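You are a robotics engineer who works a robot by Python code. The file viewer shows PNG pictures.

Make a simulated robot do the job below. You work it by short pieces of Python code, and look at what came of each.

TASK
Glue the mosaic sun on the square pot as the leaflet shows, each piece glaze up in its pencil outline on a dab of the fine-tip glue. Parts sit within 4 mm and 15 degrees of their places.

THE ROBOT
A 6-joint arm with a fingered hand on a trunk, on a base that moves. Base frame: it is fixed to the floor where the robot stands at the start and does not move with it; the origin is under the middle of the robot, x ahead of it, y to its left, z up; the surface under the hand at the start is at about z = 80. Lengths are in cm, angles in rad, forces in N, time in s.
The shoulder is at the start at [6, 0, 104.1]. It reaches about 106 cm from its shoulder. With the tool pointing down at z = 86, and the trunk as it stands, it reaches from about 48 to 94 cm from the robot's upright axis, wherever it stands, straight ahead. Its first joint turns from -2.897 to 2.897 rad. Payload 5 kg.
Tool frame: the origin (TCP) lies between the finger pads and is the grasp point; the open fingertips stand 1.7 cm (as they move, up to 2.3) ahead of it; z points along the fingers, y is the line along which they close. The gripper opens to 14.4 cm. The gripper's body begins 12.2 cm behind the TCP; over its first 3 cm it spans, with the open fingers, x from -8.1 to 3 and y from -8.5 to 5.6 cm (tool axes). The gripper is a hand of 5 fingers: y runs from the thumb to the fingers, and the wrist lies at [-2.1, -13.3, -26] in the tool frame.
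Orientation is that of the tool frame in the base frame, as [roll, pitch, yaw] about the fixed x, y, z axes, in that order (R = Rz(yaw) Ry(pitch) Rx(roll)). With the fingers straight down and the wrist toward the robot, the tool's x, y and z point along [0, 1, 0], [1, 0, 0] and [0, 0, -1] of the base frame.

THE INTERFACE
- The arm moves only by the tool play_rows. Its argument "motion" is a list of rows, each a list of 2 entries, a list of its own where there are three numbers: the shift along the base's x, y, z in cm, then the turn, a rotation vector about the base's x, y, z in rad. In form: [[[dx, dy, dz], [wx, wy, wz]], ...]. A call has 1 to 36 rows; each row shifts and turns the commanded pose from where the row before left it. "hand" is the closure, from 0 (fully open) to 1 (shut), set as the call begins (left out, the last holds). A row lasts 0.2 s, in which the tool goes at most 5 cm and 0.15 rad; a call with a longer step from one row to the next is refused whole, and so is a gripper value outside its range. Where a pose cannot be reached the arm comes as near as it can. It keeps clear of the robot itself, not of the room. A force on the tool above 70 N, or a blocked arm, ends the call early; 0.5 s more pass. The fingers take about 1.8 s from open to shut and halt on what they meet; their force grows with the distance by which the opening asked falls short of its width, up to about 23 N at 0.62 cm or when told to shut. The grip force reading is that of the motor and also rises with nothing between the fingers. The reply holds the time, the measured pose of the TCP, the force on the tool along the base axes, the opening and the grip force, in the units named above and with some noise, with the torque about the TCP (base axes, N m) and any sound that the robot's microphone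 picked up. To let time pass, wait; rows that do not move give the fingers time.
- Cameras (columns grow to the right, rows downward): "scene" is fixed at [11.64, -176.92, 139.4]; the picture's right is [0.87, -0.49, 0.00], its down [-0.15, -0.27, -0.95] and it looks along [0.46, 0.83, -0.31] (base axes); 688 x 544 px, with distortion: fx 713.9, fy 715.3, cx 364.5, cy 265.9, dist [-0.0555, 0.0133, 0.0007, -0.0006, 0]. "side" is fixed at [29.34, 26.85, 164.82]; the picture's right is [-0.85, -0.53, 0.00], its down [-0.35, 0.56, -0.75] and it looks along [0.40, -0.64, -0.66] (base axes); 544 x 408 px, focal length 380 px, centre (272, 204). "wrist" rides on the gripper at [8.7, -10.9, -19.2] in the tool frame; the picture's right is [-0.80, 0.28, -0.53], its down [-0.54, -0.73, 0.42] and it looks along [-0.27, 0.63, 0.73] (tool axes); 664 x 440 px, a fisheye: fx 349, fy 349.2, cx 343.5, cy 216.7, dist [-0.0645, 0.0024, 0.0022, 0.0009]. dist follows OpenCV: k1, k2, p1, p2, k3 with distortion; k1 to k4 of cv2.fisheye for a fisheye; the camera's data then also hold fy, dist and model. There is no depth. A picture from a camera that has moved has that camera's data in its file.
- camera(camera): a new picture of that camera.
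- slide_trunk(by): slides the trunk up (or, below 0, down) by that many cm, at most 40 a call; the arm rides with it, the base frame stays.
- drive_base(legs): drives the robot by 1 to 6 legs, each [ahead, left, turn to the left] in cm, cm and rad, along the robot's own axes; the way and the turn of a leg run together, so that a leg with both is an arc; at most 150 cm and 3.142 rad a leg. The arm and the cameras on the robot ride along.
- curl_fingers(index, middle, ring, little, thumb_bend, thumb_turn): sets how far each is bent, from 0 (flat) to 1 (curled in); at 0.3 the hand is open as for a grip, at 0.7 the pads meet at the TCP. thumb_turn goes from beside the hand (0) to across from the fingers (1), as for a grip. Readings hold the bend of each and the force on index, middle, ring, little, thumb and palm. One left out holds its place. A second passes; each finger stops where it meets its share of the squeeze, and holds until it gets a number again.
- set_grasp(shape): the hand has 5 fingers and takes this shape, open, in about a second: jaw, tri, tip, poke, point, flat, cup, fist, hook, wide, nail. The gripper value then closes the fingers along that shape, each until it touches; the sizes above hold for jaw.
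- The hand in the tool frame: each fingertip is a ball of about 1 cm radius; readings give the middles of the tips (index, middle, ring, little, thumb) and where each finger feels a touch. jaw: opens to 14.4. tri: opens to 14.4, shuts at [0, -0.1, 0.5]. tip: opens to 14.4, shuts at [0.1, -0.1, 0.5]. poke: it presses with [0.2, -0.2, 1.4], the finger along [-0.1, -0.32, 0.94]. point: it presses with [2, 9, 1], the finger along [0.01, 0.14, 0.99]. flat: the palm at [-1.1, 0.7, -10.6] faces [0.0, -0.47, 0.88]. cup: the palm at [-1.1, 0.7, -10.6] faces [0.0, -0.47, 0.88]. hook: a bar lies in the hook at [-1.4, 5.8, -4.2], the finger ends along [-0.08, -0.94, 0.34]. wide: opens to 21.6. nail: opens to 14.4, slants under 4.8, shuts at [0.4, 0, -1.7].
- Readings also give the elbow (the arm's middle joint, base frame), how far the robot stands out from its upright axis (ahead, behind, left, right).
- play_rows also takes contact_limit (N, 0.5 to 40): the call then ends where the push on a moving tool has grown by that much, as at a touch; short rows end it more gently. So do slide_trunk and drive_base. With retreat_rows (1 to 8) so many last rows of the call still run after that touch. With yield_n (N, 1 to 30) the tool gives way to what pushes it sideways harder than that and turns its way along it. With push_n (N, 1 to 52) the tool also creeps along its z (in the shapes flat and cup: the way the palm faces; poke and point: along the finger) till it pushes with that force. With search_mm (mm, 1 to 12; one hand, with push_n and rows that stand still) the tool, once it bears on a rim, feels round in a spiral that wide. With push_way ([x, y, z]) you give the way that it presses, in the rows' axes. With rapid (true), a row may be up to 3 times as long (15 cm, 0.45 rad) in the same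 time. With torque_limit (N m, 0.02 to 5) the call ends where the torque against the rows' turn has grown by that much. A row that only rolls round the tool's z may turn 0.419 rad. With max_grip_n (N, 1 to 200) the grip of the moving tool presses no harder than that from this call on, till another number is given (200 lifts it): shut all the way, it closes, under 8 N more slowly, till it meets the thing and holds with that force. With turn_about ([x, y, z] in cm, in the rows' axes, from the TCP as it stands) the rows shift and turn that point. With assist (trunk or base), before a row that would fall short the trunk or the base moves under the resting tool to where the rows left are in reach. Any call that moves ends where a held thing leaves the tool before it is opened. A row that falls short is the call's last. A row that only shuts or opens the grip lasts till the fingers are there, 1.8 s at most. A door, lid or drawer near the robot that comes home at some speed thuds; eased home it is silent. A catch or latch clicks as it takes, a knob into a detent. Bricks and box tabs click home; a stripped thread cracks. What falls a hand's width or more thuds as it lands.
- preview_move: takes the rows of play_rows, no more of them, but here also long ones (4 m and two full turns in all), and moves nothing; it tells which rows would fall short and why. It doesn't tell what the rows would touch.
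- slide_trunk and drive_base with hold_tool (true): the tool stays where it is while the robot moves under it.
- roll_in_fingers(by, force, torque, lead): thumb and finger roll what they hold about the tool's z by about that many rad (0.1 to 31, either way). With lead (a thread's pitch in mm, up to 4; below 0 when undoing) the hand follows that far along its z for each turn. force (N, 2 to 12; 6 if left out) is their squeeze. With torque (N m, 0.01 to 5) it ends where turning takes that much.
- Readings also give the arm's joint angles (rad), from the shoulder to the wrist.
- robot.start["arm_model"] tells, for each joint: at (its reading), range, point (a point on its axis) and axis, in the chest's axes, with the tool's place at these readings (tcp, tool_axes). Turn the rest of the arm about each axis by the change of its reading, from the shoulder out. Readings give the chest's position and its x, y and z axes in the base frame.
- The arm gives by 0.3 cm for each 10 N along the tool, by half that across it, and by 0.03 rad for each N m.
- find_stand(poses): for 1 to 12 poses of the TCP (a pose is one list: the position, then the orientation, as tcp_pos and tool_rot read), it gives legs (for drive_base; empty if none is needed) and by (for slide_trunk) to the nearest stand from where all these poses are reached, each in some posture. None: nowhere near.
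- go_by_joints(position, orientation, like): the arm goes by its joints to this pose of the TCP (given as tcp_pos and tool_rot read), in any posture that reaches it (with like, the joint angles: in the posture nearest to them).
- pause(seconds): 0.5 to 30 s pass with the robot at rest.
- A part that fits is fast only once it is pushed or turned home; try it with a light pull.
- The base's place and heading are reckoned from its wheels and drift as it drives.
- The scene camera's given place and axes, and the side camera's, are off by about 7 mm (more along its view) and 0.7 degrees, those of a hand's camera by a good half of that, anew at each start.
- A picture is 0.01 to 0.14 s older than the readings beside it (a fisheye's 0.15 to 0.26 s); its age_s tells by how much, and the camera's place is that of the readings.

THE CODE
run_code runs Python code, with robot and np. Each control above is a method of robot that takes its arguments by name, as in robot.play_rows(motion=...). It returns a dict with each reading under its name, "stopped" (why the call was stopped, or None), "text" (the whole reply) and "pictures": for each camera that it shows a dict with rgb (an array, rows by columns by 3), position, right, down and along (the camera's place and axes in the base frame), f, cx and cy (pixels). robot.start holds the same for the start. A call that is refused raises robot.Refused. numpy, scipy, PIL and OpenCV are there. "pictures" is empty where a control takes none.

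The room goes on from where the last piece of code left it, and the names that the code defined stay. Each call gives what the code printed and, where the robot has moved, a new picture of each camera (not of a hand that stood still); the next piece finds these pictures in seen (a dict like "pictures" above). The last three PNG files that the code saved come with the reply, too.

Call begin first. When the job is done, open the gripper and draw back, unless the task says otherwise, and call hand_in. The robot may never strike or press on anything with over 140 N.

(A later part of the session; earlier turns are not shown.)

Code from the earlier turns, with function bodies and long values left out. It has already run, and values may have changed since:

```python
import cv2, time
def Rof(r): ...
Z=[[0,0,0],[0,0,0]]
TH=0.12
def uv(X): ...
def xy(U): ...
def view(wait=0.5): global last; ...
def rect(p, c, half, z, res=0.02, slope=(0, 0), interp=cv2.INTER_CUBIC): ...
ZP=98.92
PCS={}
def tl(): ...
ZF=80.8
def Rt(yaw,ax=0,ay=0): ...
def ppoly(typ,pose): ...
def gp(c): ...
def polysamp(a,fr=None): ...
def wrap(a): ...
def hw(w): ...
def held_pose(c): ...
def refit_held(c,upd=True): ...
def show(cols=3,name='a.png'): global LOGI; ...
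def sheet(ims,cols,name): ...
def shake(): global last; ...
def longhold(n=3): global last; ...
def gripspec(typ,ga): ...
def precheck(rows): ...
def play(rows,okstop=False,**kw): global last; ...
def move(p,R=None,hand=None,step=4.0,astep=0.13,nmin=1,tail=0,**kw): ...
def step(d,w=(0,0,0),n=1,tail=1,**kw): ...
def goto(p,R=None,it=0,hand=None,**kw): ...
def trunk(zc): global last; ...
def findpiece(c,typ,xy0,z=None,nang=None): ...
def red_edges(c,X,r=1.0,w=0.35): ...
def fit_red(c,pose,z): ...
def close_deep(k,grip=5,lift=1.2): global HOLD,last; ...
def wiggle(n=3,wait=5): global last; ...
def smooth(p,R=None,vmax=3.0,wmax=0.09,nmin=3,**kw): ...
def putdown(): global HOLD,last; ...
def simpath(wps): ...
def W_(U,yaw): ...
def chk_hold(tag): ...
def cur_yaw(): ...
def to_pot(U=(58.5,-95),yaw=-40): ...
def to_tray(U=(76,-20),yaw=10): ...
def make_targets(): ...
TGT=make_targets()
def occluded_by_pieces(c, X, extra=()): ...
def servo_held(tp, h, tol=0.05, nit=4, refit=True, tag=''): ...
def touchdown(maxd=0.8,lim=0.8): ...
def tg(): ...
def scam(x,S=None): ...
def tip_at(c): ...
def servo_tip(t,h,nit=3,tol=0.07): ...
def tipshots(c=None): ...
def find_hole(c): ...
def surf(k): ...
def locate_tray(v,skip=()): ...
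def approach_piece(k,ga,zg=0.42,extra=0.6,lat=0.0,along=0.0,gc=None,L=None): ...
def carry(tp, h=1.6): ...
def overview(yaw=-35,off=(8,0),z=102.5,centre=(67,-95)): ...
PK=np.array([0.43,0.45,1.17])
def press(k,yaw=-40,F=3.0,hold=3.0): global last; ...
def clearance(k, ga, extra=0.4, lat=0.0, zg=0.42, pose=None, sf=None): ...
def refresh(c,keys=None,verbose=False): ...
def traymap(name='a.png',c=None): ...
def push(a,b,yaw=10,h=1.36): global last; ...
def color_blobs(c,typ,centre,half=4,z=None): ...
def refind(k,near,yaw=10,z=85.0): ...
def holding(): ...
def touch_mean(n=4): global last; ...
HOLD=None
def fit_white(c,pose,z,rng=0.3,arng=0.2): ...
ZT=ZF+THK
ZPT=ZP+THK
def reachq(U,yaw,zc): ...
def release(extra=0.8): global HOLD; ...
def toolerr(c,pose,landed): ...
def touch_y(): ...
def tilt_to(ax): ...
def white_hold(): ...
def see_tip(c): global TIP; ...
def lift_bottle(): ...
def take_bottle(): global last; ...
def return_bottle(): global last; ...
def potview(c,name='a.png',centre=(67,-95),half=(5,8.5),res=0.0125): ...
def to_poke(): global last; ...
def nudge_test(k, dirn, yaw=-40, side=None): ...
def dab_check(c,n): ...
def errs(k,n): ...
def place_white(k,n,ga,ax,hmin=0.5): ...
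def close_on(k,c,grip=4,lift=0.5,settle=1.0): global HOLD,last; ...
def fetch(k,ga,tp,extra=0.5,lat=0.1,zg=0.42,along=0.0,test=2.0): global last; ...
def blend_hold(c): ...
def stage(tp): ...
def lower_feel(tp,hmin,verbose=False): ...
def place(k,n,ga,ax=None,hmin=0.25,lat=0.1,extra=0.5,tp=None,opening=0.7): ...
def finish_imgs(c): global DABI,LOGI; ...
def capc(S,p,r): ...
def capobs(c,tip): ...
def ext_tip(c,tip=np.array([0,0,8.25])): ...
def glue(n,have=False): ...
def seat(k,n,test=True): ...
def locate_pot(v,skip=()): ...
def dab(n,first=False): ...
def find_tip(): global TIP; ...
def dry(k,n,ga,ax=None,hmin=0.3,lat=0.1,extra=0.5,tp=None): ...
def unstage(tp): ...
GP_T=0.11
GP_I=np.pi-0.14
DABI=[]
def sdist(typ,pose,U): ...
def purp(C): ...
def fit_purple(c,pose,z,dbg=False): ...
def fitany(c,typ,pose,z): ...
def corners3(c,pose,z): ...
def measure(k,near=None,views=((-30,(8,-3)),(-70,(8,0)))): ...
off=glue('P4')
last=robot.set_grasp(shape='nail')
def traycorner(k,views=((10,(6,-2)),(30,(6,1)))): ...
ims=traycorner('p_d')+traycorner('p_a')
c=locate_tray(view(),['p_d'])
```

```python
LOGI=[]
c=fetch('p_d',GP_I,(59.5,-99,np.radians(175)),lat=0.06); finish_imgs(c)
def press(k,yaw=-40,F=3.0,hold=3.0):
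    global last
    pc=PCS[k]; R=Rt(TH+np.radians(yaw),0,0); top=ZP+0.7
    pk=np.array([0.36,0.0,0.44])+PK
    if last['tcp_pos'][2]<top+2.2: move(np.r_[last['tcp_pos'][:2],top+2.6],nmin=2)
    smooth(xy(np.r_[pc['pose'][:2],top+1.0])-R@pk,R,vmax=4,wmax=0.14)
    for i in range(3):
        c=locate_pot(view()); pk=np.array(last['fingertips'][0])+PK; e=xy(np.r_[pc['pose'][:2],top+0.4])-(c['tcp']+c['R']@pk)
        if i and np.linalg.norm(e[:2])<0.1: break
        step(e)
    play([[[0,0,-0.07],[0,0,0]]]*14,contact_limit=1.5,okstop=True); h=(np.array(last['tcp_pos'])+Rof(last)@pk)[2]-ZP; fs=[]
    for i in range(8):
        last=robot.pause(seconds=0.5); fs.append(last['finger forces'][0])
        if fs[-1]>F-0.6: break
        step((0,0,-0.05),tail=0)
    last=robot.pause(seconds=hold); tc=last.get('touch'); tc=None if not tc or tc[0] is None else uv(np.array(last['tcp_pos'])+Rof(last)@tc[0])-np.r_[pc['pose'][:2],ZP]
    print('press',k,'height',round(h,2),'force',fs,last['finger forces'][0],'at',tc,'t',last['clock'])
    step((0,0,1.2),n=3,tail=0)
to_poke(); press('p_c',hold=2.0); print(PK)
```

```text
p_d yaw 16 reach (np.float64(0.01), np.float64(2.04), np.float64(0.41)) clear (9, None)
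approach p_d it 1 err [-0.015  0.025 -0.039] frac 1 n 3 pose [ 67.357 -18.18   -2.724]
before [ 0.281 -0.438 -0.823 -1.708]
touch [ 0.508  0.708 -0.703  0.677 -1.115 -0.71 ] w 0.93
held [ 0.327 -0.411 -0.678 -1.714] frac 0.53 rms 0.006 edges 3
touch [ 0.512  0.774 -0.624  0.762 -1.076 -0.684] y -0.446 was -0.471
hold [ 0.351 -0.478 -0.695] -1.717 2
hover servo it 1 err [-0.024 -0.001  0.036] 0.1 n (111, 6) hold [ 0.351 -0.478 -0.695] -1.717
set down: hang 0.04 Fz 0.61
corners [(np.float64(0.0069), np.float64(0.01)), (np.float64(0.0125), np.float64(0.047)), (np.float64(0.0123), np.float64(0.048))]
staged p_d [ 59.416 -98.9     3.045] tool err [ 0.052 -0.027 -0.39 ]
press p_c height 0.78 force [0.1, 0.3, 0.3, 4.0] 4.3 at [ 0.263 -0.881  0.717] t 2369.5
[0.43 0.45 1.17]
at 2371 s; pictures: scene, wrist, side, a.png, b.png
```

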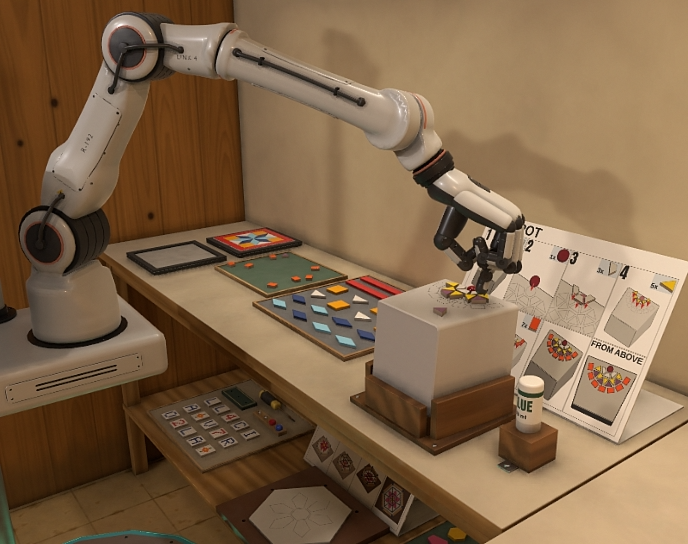

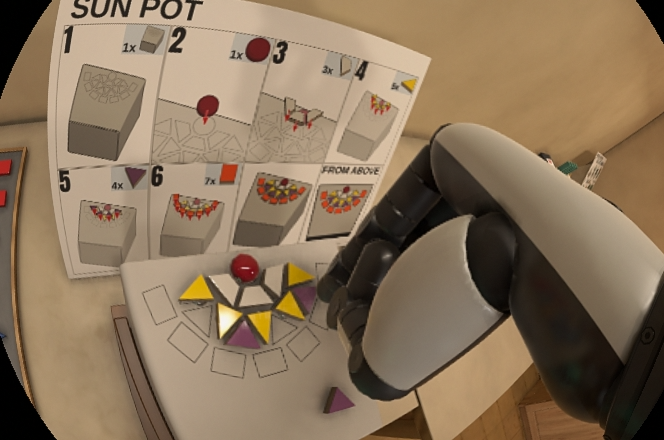

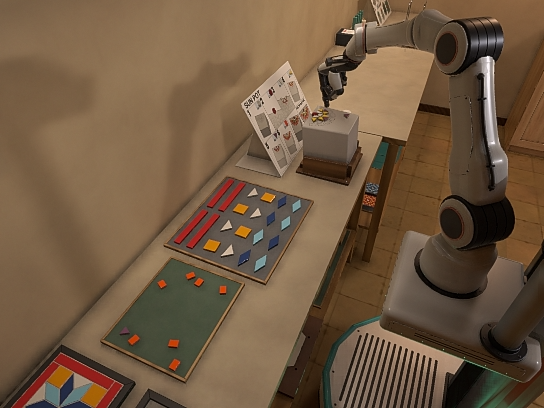

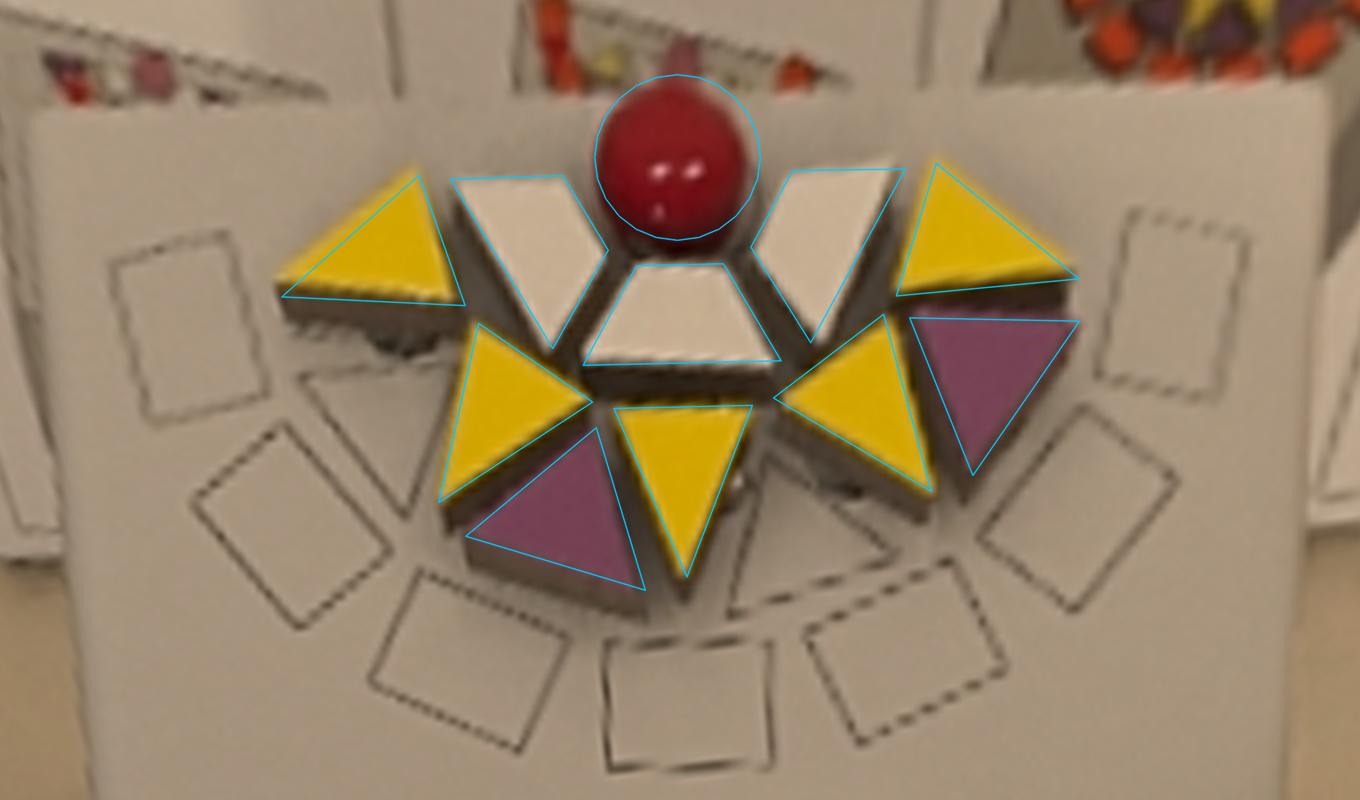

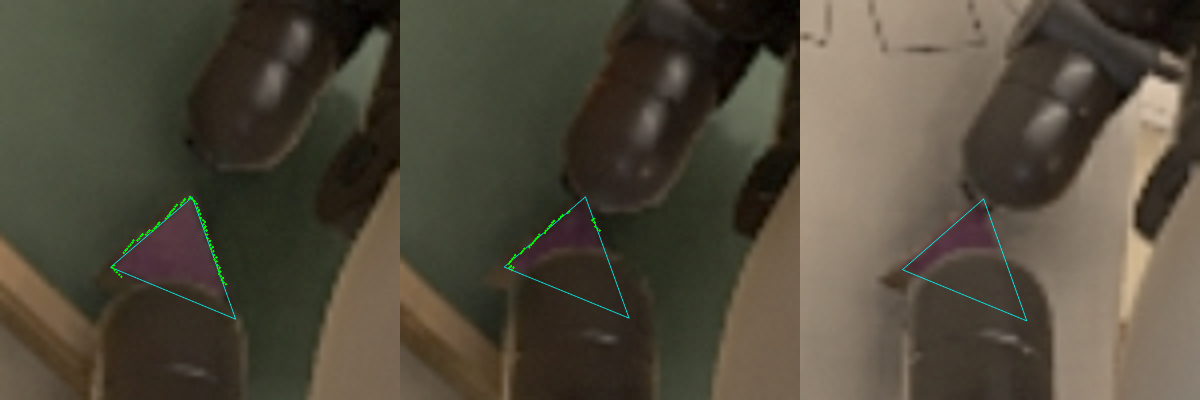

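```python
def tbias(n,ga,bx=0.04,by=-0.02):
    ps=TGT[n][2]+ga; return TGT[n]-np.r_[bx*np.array([-np.sin(ps),np.cos(ps)])+by*np.array([np.cos(ps),np.sin(ps)]),0]
off=glue('P3')
if off is not None:
    c=place('p_d','P3',GP_I,hmin=0.27,lat=0.08,tp=tbias('P3',GP_I)); finish_imgs(c)
else: sheet(DABI,2,'b.png')
```

```text
ext tip [-0.147  0.202  8.155] (108, 15)
tip not seen 0.84
dab P3 err [-0.019 -0.02   0.006] tip height at stop 0.04 stopped True t 2395.2
dab seen P3 off [-0.083  0.095] area 0.62 contrast 1.26
bottle seat dz -0.18 hole err [0.01  0.052]
approach p_d it 2 err [-0.012 -0.     0.027] frac 0.97 n (108, 6) pose [ 59.408 -98.903   3.028]
before [ 0.231 -0.444 -0.889 -1.701]
touch [ 0.407  0.817 -0.705  0.085 -1.018 -0.71 ] w 1.0
held [ 0.185 -0.389 -0.678 -1.745] frac 0.32 rms 0.005 edges 3
touch [ 0.386  0.836 -0.698  0.106 -1.016 -0.706] y -0.385 was -0.406
hold [ 0.221 -0.416 -0.696] -1.729 2
hover servo it 1 err [ 0.023  0.046 -0.01 ] -0.1 n (73, 6) hold [ 0.221 -0.416 -0.696] -1.729
lower [(0.75, 0.02, 0.04), (0.52, 0.06, 0.1), (0.4, -0.21, 0.04), (0.28, 0.13, 0.08), (0.24, 0.18, 0.05)] n (74, 6)
released 42
corners [(np.float64(0.0103), np.float64(0.012)), (np.float64(0.0137), np.float64(0.048)), (np.float64(0.0156), np.float64(0.041))]
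P3 ERR mm,deg [ 0.   0.5 -1.4] tool [ 0.043 -0.011 -1.494]
at 2440 s; pictures: scene, wrist, side, a.png, b.png
```

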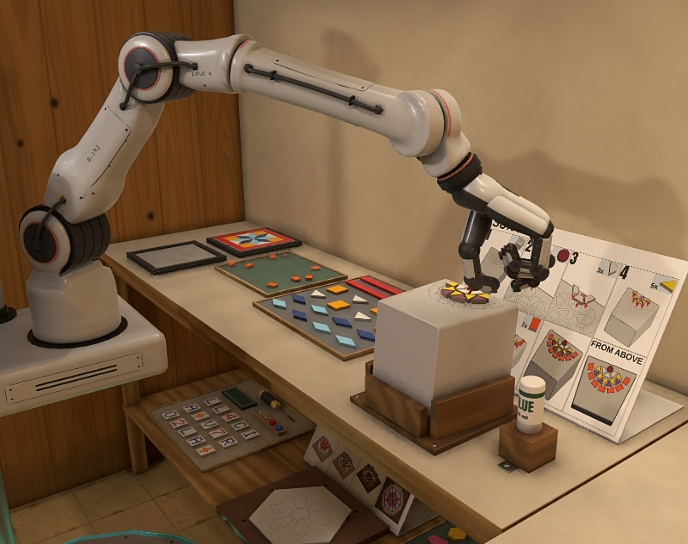

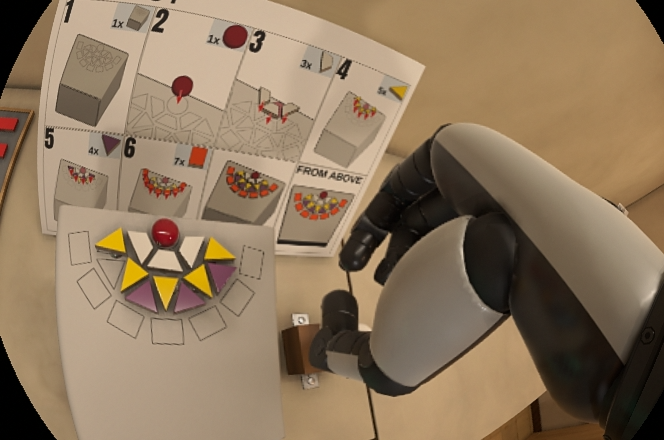

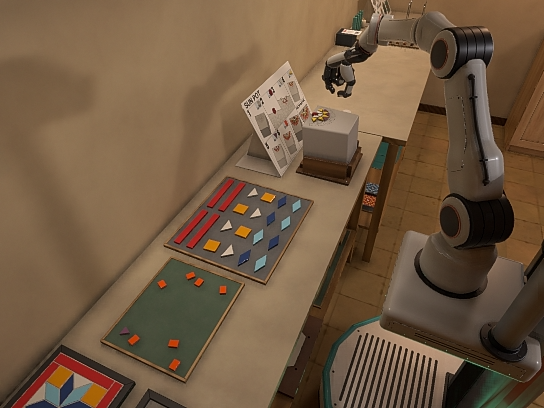

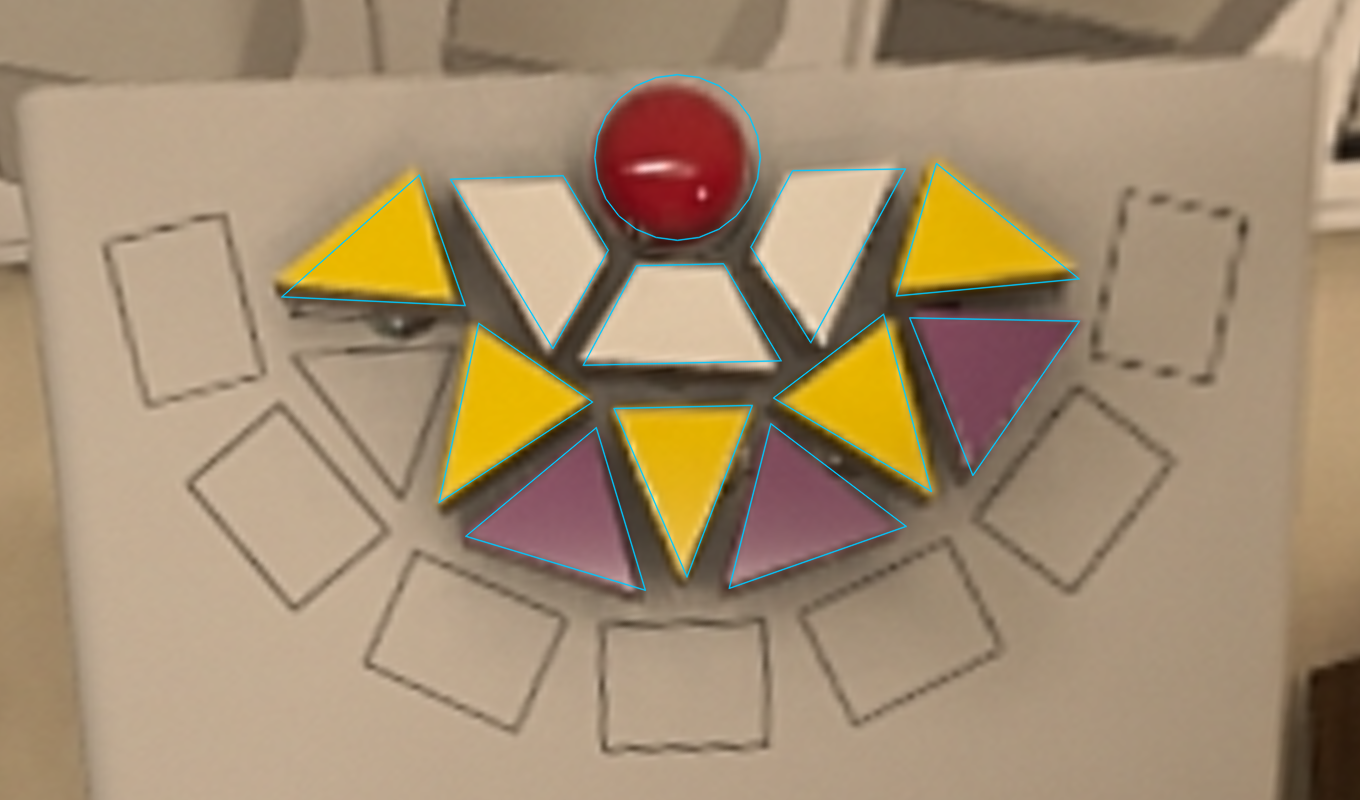

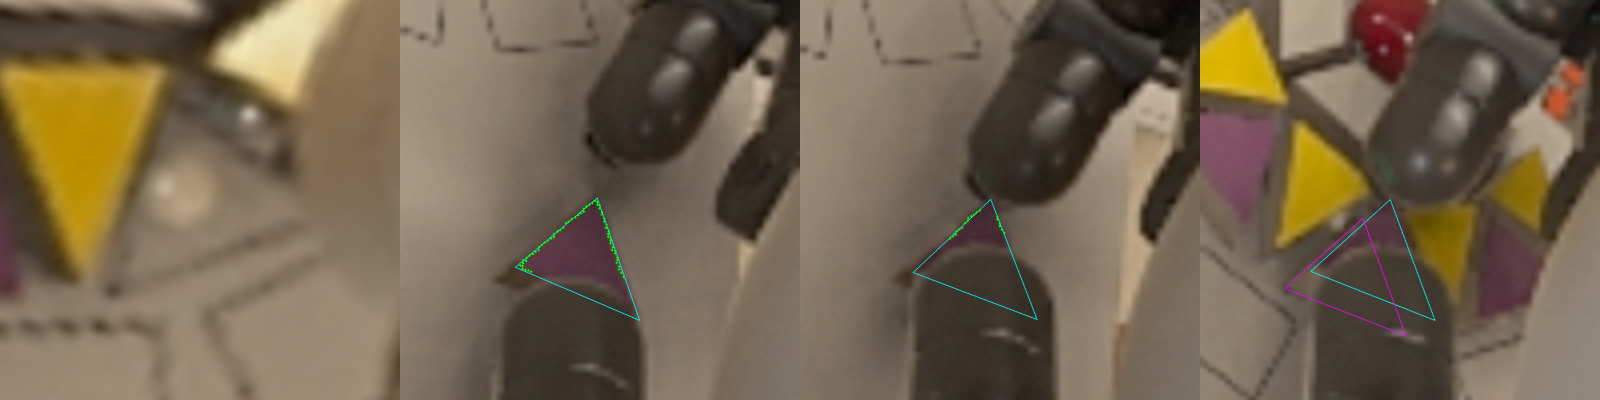

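```python
seat('p_d','P3')
c,ps=measure('p_d',views=((-30,(8,-1)),)); print(errs('p_d','P3'))
ga=np.radians(-64.5); yaw=np.degrees(PCS['p_a']['pose'][2]+ga); print(yaw,reachq([84.5,-5.8,84.5],yaw,96),reachq([84.5,-5.8,81],yaw,96))
last=robot.set_grasp(shape='nail'); play([Z]*2,hand=hw(2.5))
to_tray((80,-14),30)
LOGI=[]
c=approach_piece('p_a',ga,zg=0.42,extra=0.5,lat=0.05,gc=(0.05,-0.357),L=1.955)
ok=close_on('p_a',c,lift=0.5,settle=2.0); print(ok)
if ok:
    T=HOLD['touch']
    if T[:,0].min()<-0.1 or T[:,0].max()>0.9: raise RuntimeError('off centre')
    c=stage((59.5,-92,np.radians(95))); finish_imgs(c)
```

```text
press p_d height 0.76 force [2.3, 0.1, 2.2, 4.9] 4.4 at [ 0.123 -0.033  0.902] t 2452.8
nudge p_d steps 5 force 1.9 at [-0.387 -0.369  0.859]
corners [(np.float64(0.006), np.float64(0.03)), (np.float64(0.0132), np.float64(0.055)), (np.float64(0.0121), np.float64(0.045))]
[ 0.1  0.5 -1.3]
59.915578183496905 (np.float64(0.0), np.float64(1.03), np.float64(0.9)) (np.float64(0.0), np.float64(1.07), np.float64(0.83))
approach p_a it 3 err [-0.021  0.038 -0.035] frac 1 n 2 pose [84.563 -5.803  2.16 ]
before [ 0.444 -0.459 -0.827  0.447]
touch [ 0.605  0.805 -0.61   0.51  -1.13  -0.725] w 0.94
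held [ 0.51  -0.454 -0.68   0.451] frac 0.67 rms 0.008 edges 3
True
touch [ 0.608  0.89  -0.592  0.502 -1.072 -0.698] y -0.091 was -0.468
hold [ 0.484 -0.379 -0.53 ] 0.446 2
hover servo it 1 err [-0.084  0.069  0.119] -0.3 n (7, 0) hold [ 0.484 -0.379 -0.53 ] 0.446
set down: hang -0.153 Fz 0.61
corners [(np.float64(0.0149), np.float64(0.02)), (np.float64(0.018), np.float64(0.052)), (np.float64(0.013), np.float64(0.041))]
OTHER CORNER
staged p_a [ 59.327 -92.029  -0.478] tool err [   0.065   -0.09  -122.69 ]
at 2522 s; pictures: scene, wrist, side, a.png, b.png
```

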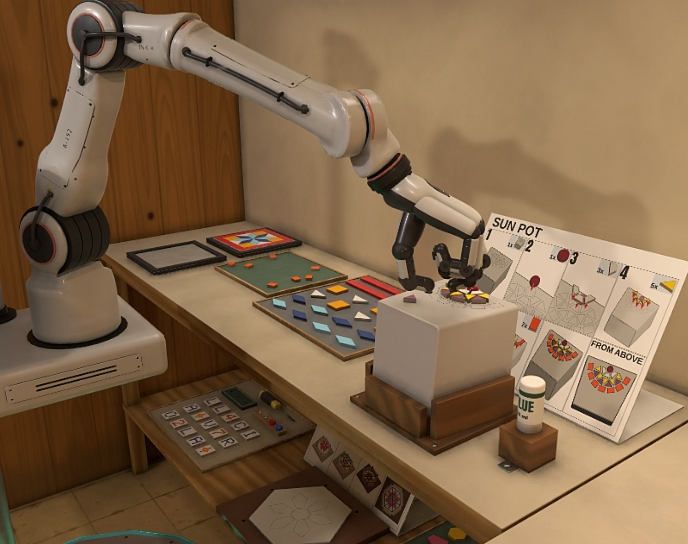

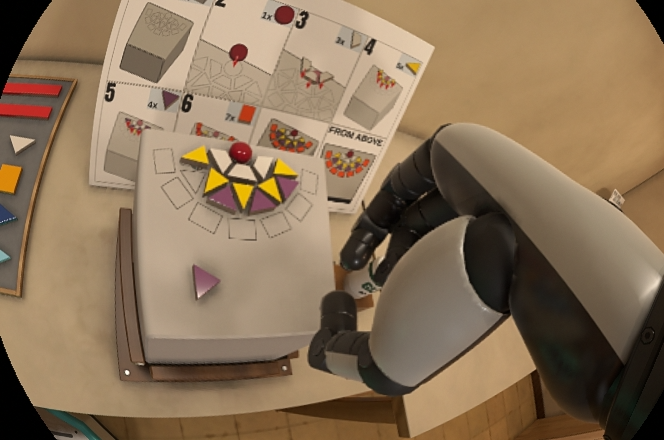

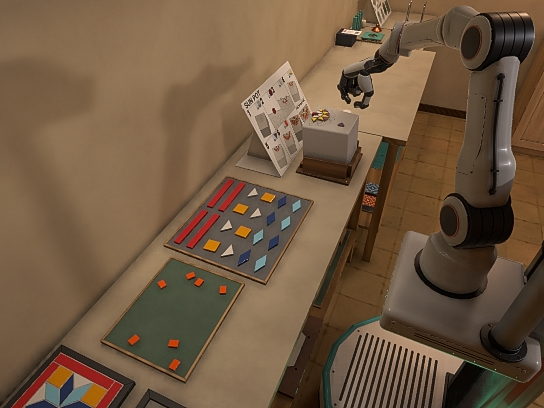

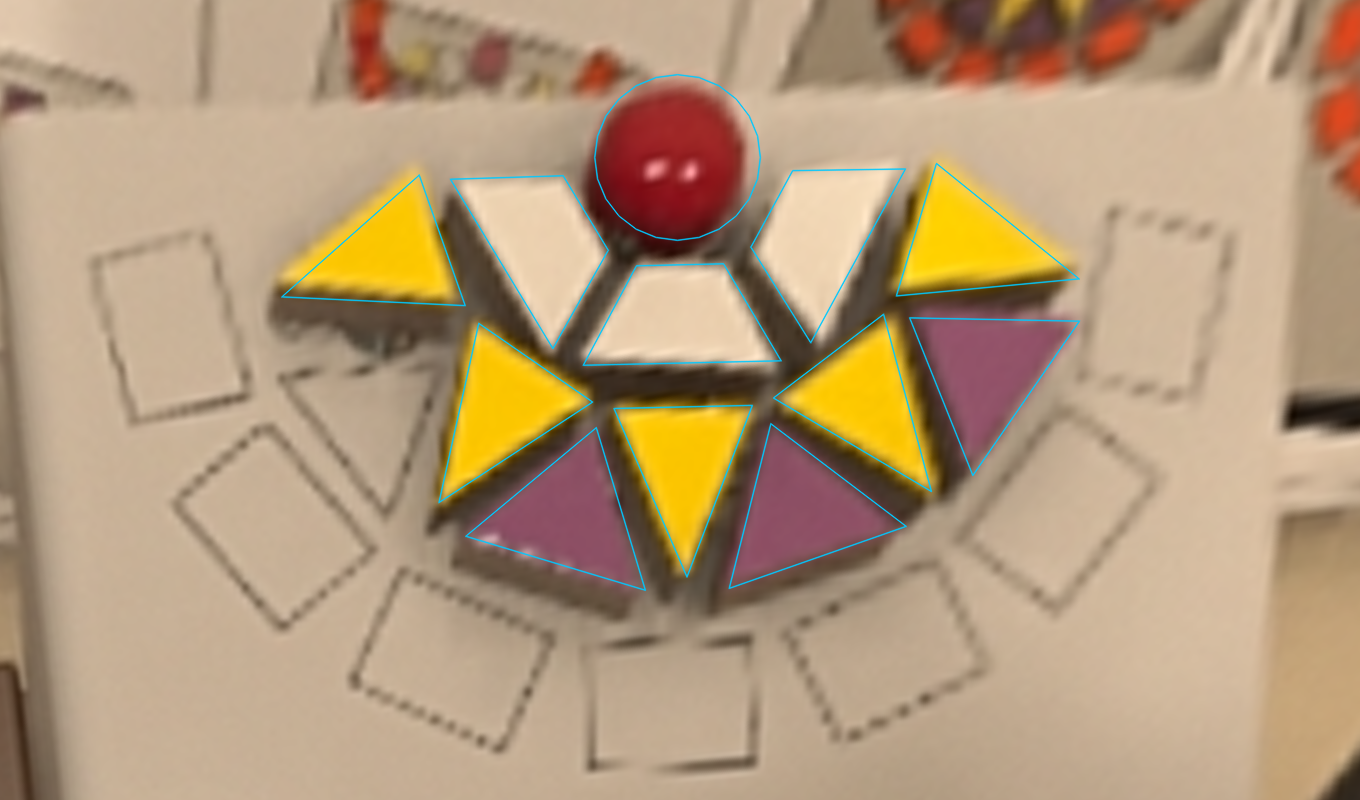

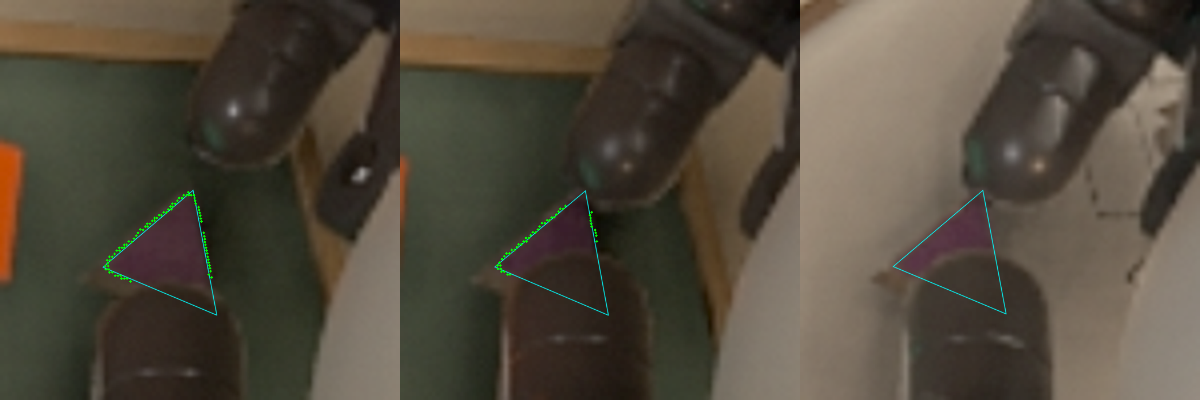

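```python
PCS['p_a'].update(pose=np.array([59.35,-92.0,np.radians(94)]),lm=False)
res=[]
for yaw,off in ((-30,(8,-7)),(-70,(8,-5)),(-30,(5,0))):
    c=overview(yaw,off,centre=(59.35,-92.0)); o=corners3(c,PCS['p_a']['pose'],ZPT); res.append(o); print([(round(float(x[0]),4),x[1] and round(float(x[1]),3),x[2]) for x in o])
```

```text
[(0.0227, 0.07, array([ 59.017, -91.933,   1.635])), (0.0204, 0.037, array([ 58.95 , -91.968,   3.816])), (0.024, 0.055, array([ 58.979, -91.934,  -0.34 ]))]
[(0.0066, 0.008, array([ 59.2  , -91.994,   1.66 ])), (0.0115, 0.042, array([ 59.165, -92.05 ,   3.784])), (0.0139, 0.047, array([ 59.232, -92.046,  -0.447]))]
[(0.0048, 0.01, array([ 59.234, -92.018,   1.665])), (0.0126, 0.047, array([ 59.208, -92.078,   3.786])), (0.0131, 0.047, array([ 59.266, -92.075,  -0.45 ]))]
at 2529 s; pictures: scene, wrist, side
```

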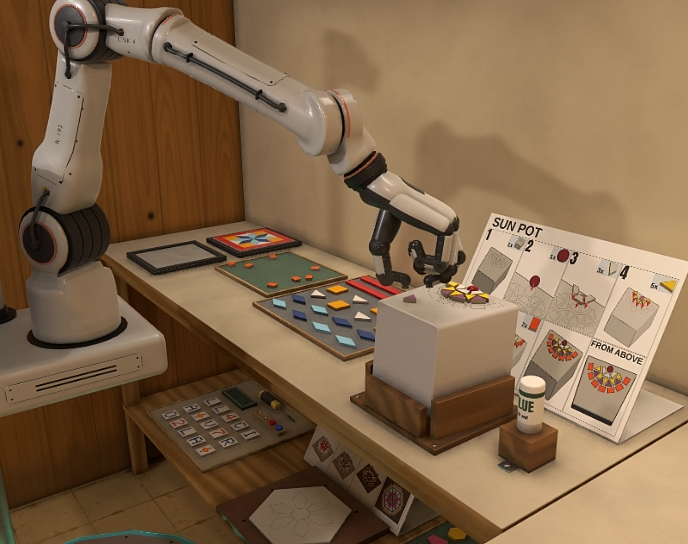

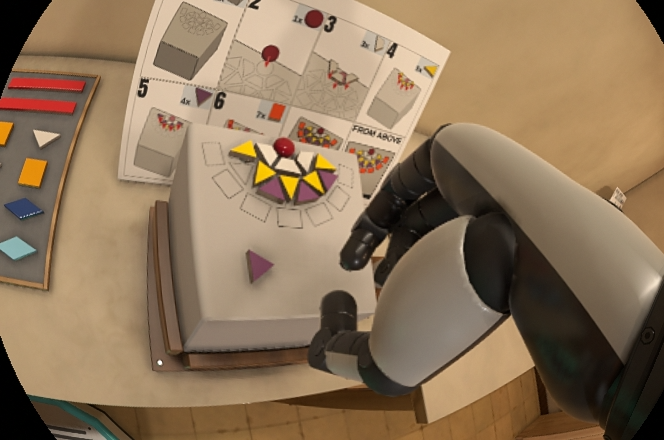

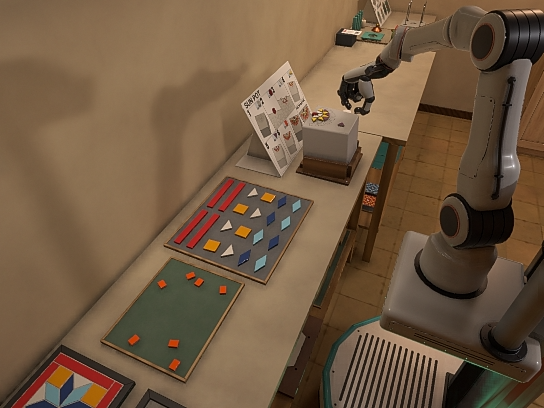

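```python
PCS['p_a'].update(pose=np.array([59.22,-92.0,1.662]),lm=True)
LOGI=[];DABI=[]
off=glue('P1')
if off is not None:
    c=place('p_a','P1',GP_I,hmin=0.27,lat=0.07,tp=tbias('P1',GP_I,0.06,-0.02)); finish_imgs(c)
else: sheet(DABI,2,'b.png')
```

```text
ext tip [0.013 0.288 8.385] (102, 16)
tip [0.148 0.108 8.25 ] 0.59
dab P1 err [ 0.006 -0.015 -0.051] tip height at stop -0.1 stopped True t 2552.9
dab seen P1 off [-0.025  0.111] area 0.62 contrast 1.42
bottle seat dz 0.22 hole err [-0.004 -0.008]
approach p_a it 1 err [ 0.054  0.059 -0.013] frac 1 n (112, 6) pose [ 59.187 -92.018   1.652]
before [ 0.298 -0.489 -0.85  -1.705]
touch [ 0.58   0.685 -0.603  0.65  -1.13  -0.693] w 0.79
held [ 0.437 -0.428 -0.678 -1.717] frac 0.55 rms 0.005 edges 3
touch [ 0.608  0.698 -0.584  0.604 -1.094 -0.686] y -0.493 was -0.491
hold [ 0.501 -0.512 -0.718] -1.689 2
hover servo it 1 err [-0.05   0.022 -0.044] -0.2 n (26, 3) hold [ 0.501 -0.512 -0.718] -1.689
lower [(0.8, 0.34, 0.06), (0.6, -0.22, 0.06), (0.39, 0.03, 0.04), (0.32, 0.34, 0.07), (0.27, 0.63, 0.03)] n (23, 2)
released 41
corners [(np.float64(0.0082), np.float64(0.037)), (np.float64(0.0134), np.float64(0.025)), (np.float64(0.0112), np.float64(0.055))]
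P1 ERR mm,deg [-0.7 -0.5  2.3] tool [ 0.    -0.028  2.241]
at 2597 s; pictures: scene, wrist, side, a.png, b.png
```

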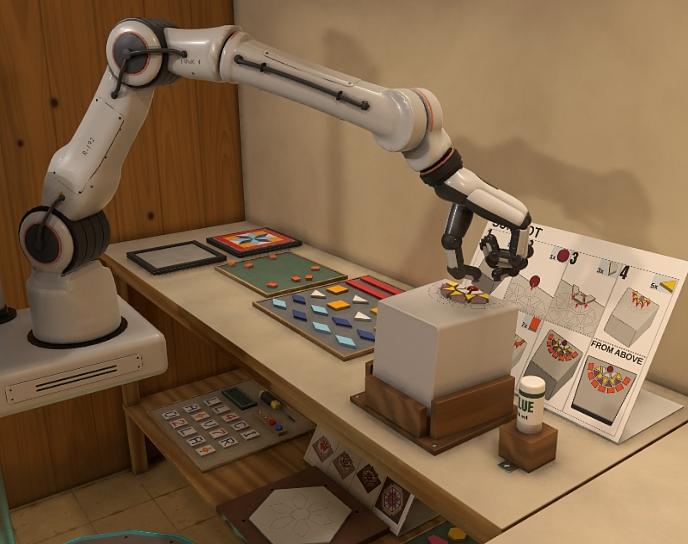

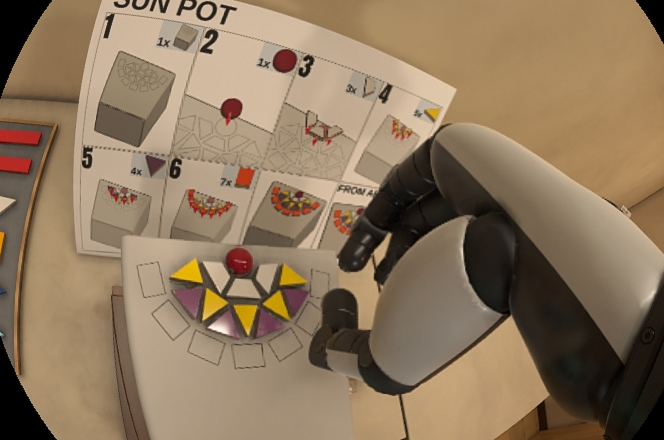

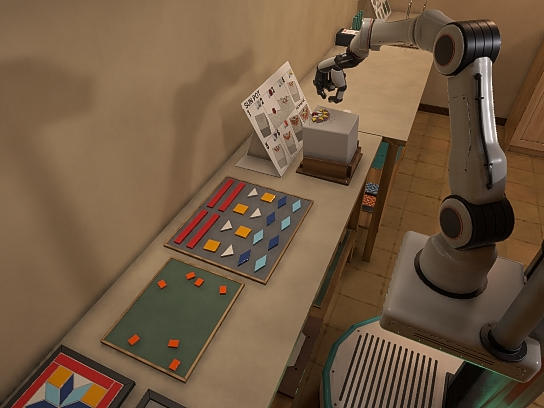

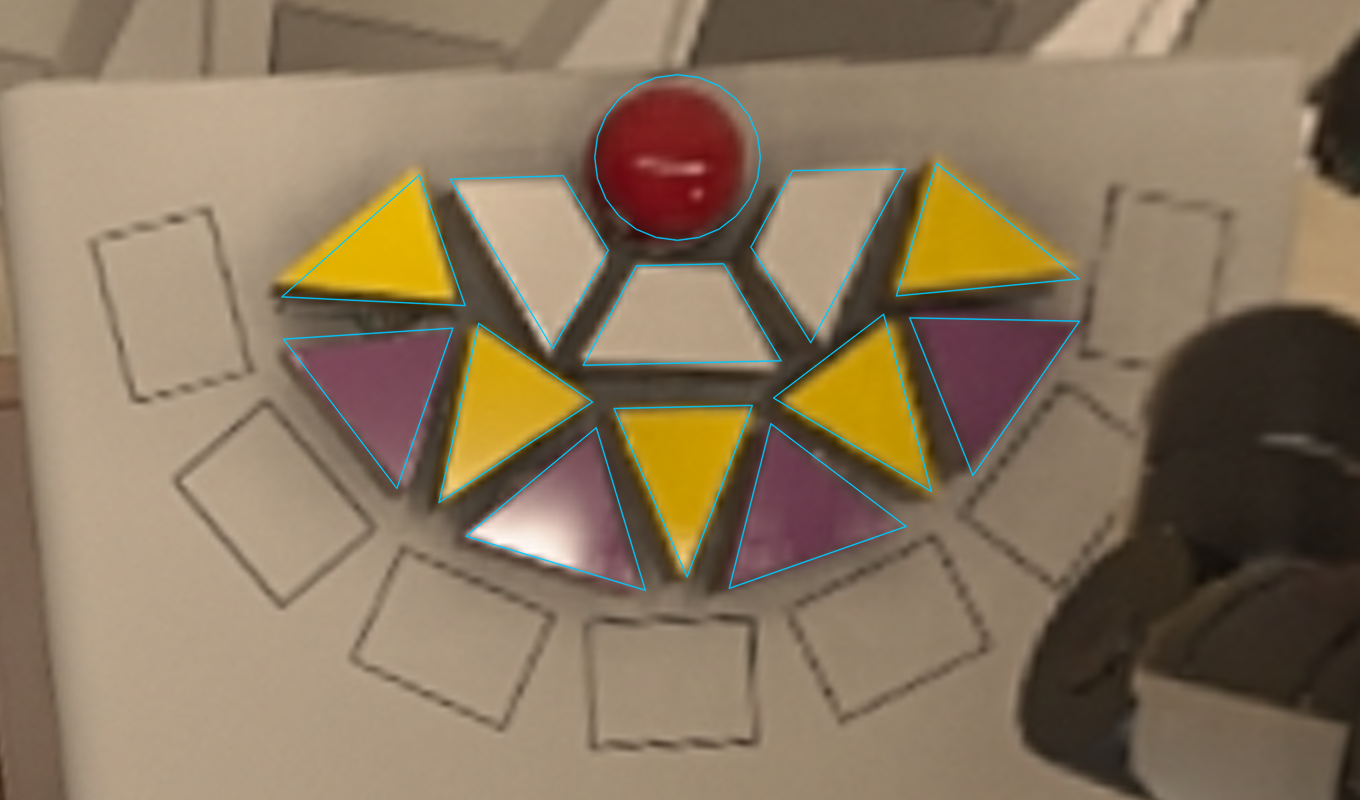

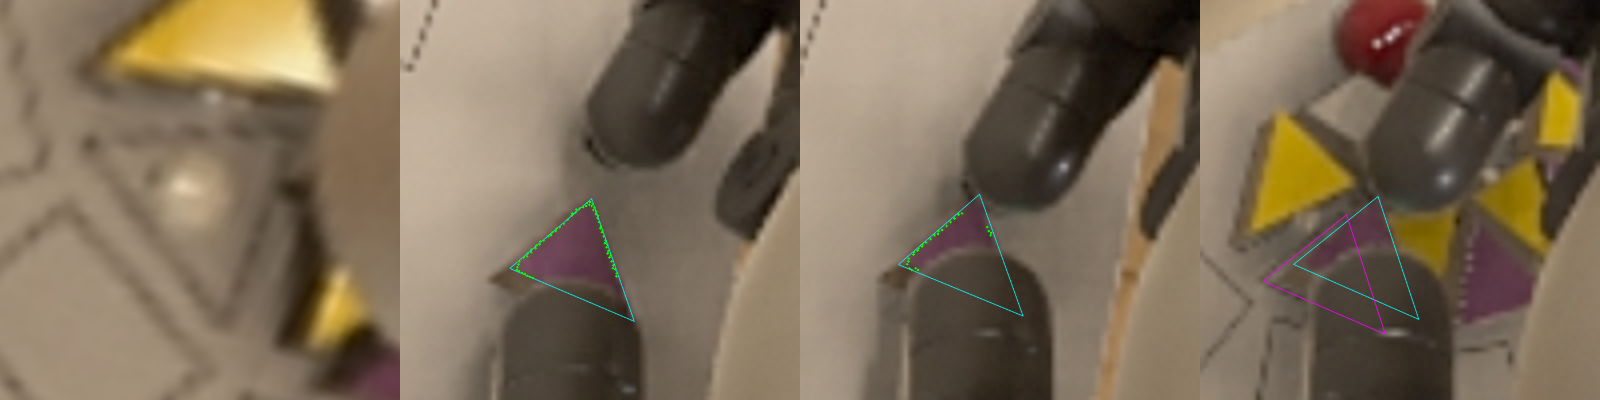

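```python
seat('p_a','P1')
c,ps=measure('p_a',views=((-30,(8,-1)),)); print(errs('p_a','P1'))
for k in 'abcdefg':
    k='o_'+k; s=[]
    for ga in (0,np.pi/2,np.pi,-np.pi/2):
        yaw=np.degrees(wrap(PCS[k]['pose'][2]+ga)); rq=reachq([*PCS[k]['pose'][:2],84.5],yaw,96)
        if rq[0]<0.1: s.append((round(ga,2),round(yaw),float(rq[1]),float(rq[2]),str(clearance(k,ga,0.5,0.1,0.42))))
    print(k,PCS[k]['pose'],s)
```

```text
press p_a height 0.83 force [1.5, 1.5, 3.2] 2.5 at [0.282 0.014 0.78 ] t 2608.2
nudge p_a steps 6 force 1.1 at [-0.297  0.49   0.728]
corners [(np.float64(0.0075), np.float64(0.04)), (np.float64(0.0132), np.float64(0.054)), (np.float64(0.0123), np.float64(0.046))]
[-0.5 -0.7  4.3]
o_a [81.127 -4.953 -0.26 ] [(0, -15, 1.1, 1.16, '(9, None)'), (1.57, 75, 1.01, 1.08, '(9, None)')]
o_b [72.102 -8.155 -1.215] [(0, -70, 0.78, 2.16, "(np.float64(0.4), 'o_c')"), (1.57, 20, 1.71, 0.5, '(9, None)'), (3.14, 110, 1.07, 1.54, "(np.float64(0.49), 'o_c')")]
o_c [68.867 -4.051  3.131] [(3.14, -1, 1.59, 0.89, '(9, None)'), (-1.57, 89, 1.4, 1.07, '(9, None)')]
o_d [ 85.103 -20.794   1.078] [(0, 62, 1.27, 0.97, '(9, None)'), (-1.57, -28, 1.31, 1.11, '(9, None)')]
o_e [ 79.814 -26.348  -0.635] [(0, -36, 1.56, 1.13, "(np.float64(-0.11), 'o_f')"), (1.57, 54, 1.62, 0.79, '(9, None)')]
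o_f [ 76.489 -25.483   3.051] [(1.57, -95, 0.95, 2.21, '(9, None)'), (3.14, -5, 1.85, 0.61, "(np.float64(-0.05), 'o_e')"), (-1.57, 85, 1.45, 1.27, '(9, None)')]
o_g [ 69.396 -26.06   -2.649] [(0, -152, 0.85, 2.85, '(9, None)'), (1.57, -62, 1.65, 1.54, '(9, None)'), (3.14, 28, 2.09, 0.32, '(9, None)'), (-1.57, 118, 1.4, 1.71, '(9, None)')]
at 2619 s; pictures: scene, wrist, side
```

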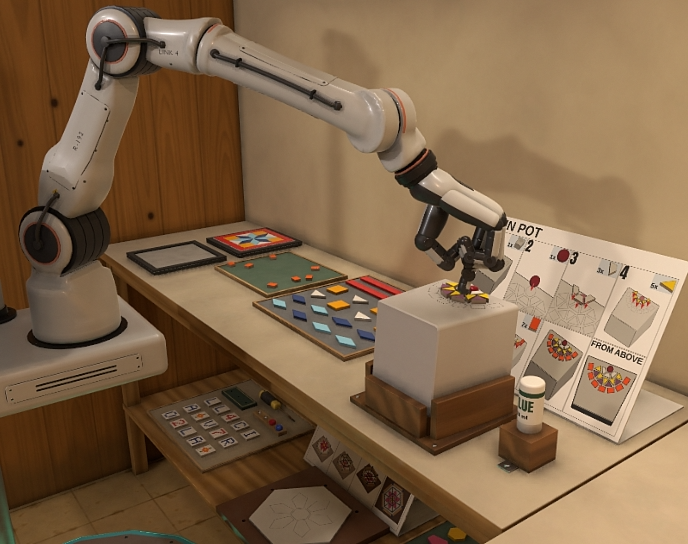

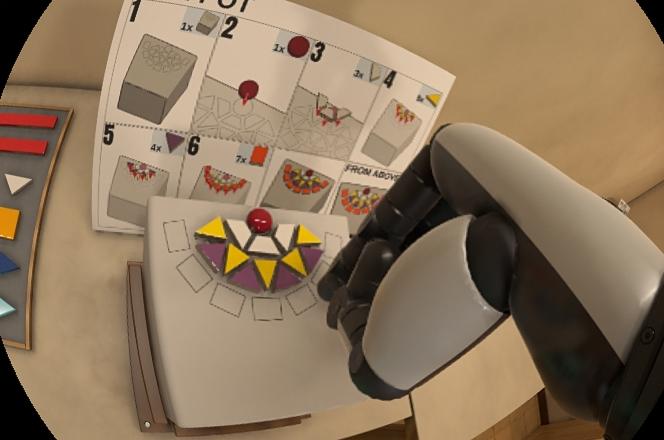

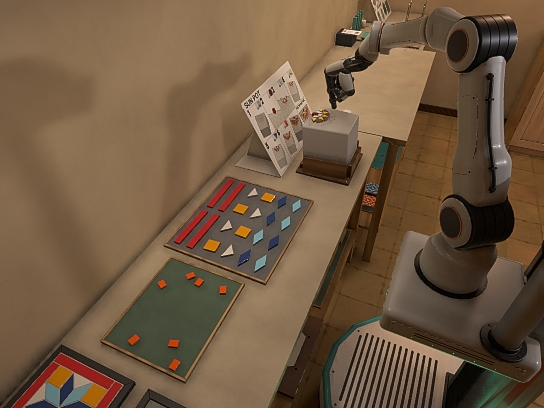

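```python
LOGI=[];DABI=[]
c=fetch('o_a',0.0,(59.0,-98,np.radians(-15)),lat=0.15); finish_imgs(c)
```

```text
o_a yaw -15 reach (np.float64(0.0), np.float64(1.1), np.float64(1.16)) clear (9, None)
approach o_a it 3 err [-0.067  0.013 -0.014] frac 0.66 n 0 pose [81.216 -4.671 -0.257]
before [ 0.204 -0.208 -0.838  1.564]
touch [-0.092  0.547 -0.693 -0.21  -0.902 -0.715] w 0.76
held [ 0.203 -0.14  -0.677  1.498] frac 0.38 rms 0.011 edges 3
touch [-0.092  0.68  -0.648 -0.2   -0.904 -0.668] y -0.112 was -0.121
hold [ 0.263 -0.136 -0.706] 1.526 2
hover servo it 1 err [-0.042  0.043  0.021] -0.2 n (86, 9) hold [ 0.263 -0.136 -0.706] 1.526
set down: hang -0.093 Fz 1.04
staged o_a [ 59.001 -98.038  -0.22 ] tool err [-0.088 -0.068  2.226]
at 2672 s; pictures: scene, wrist, side, a.png, b.png
```

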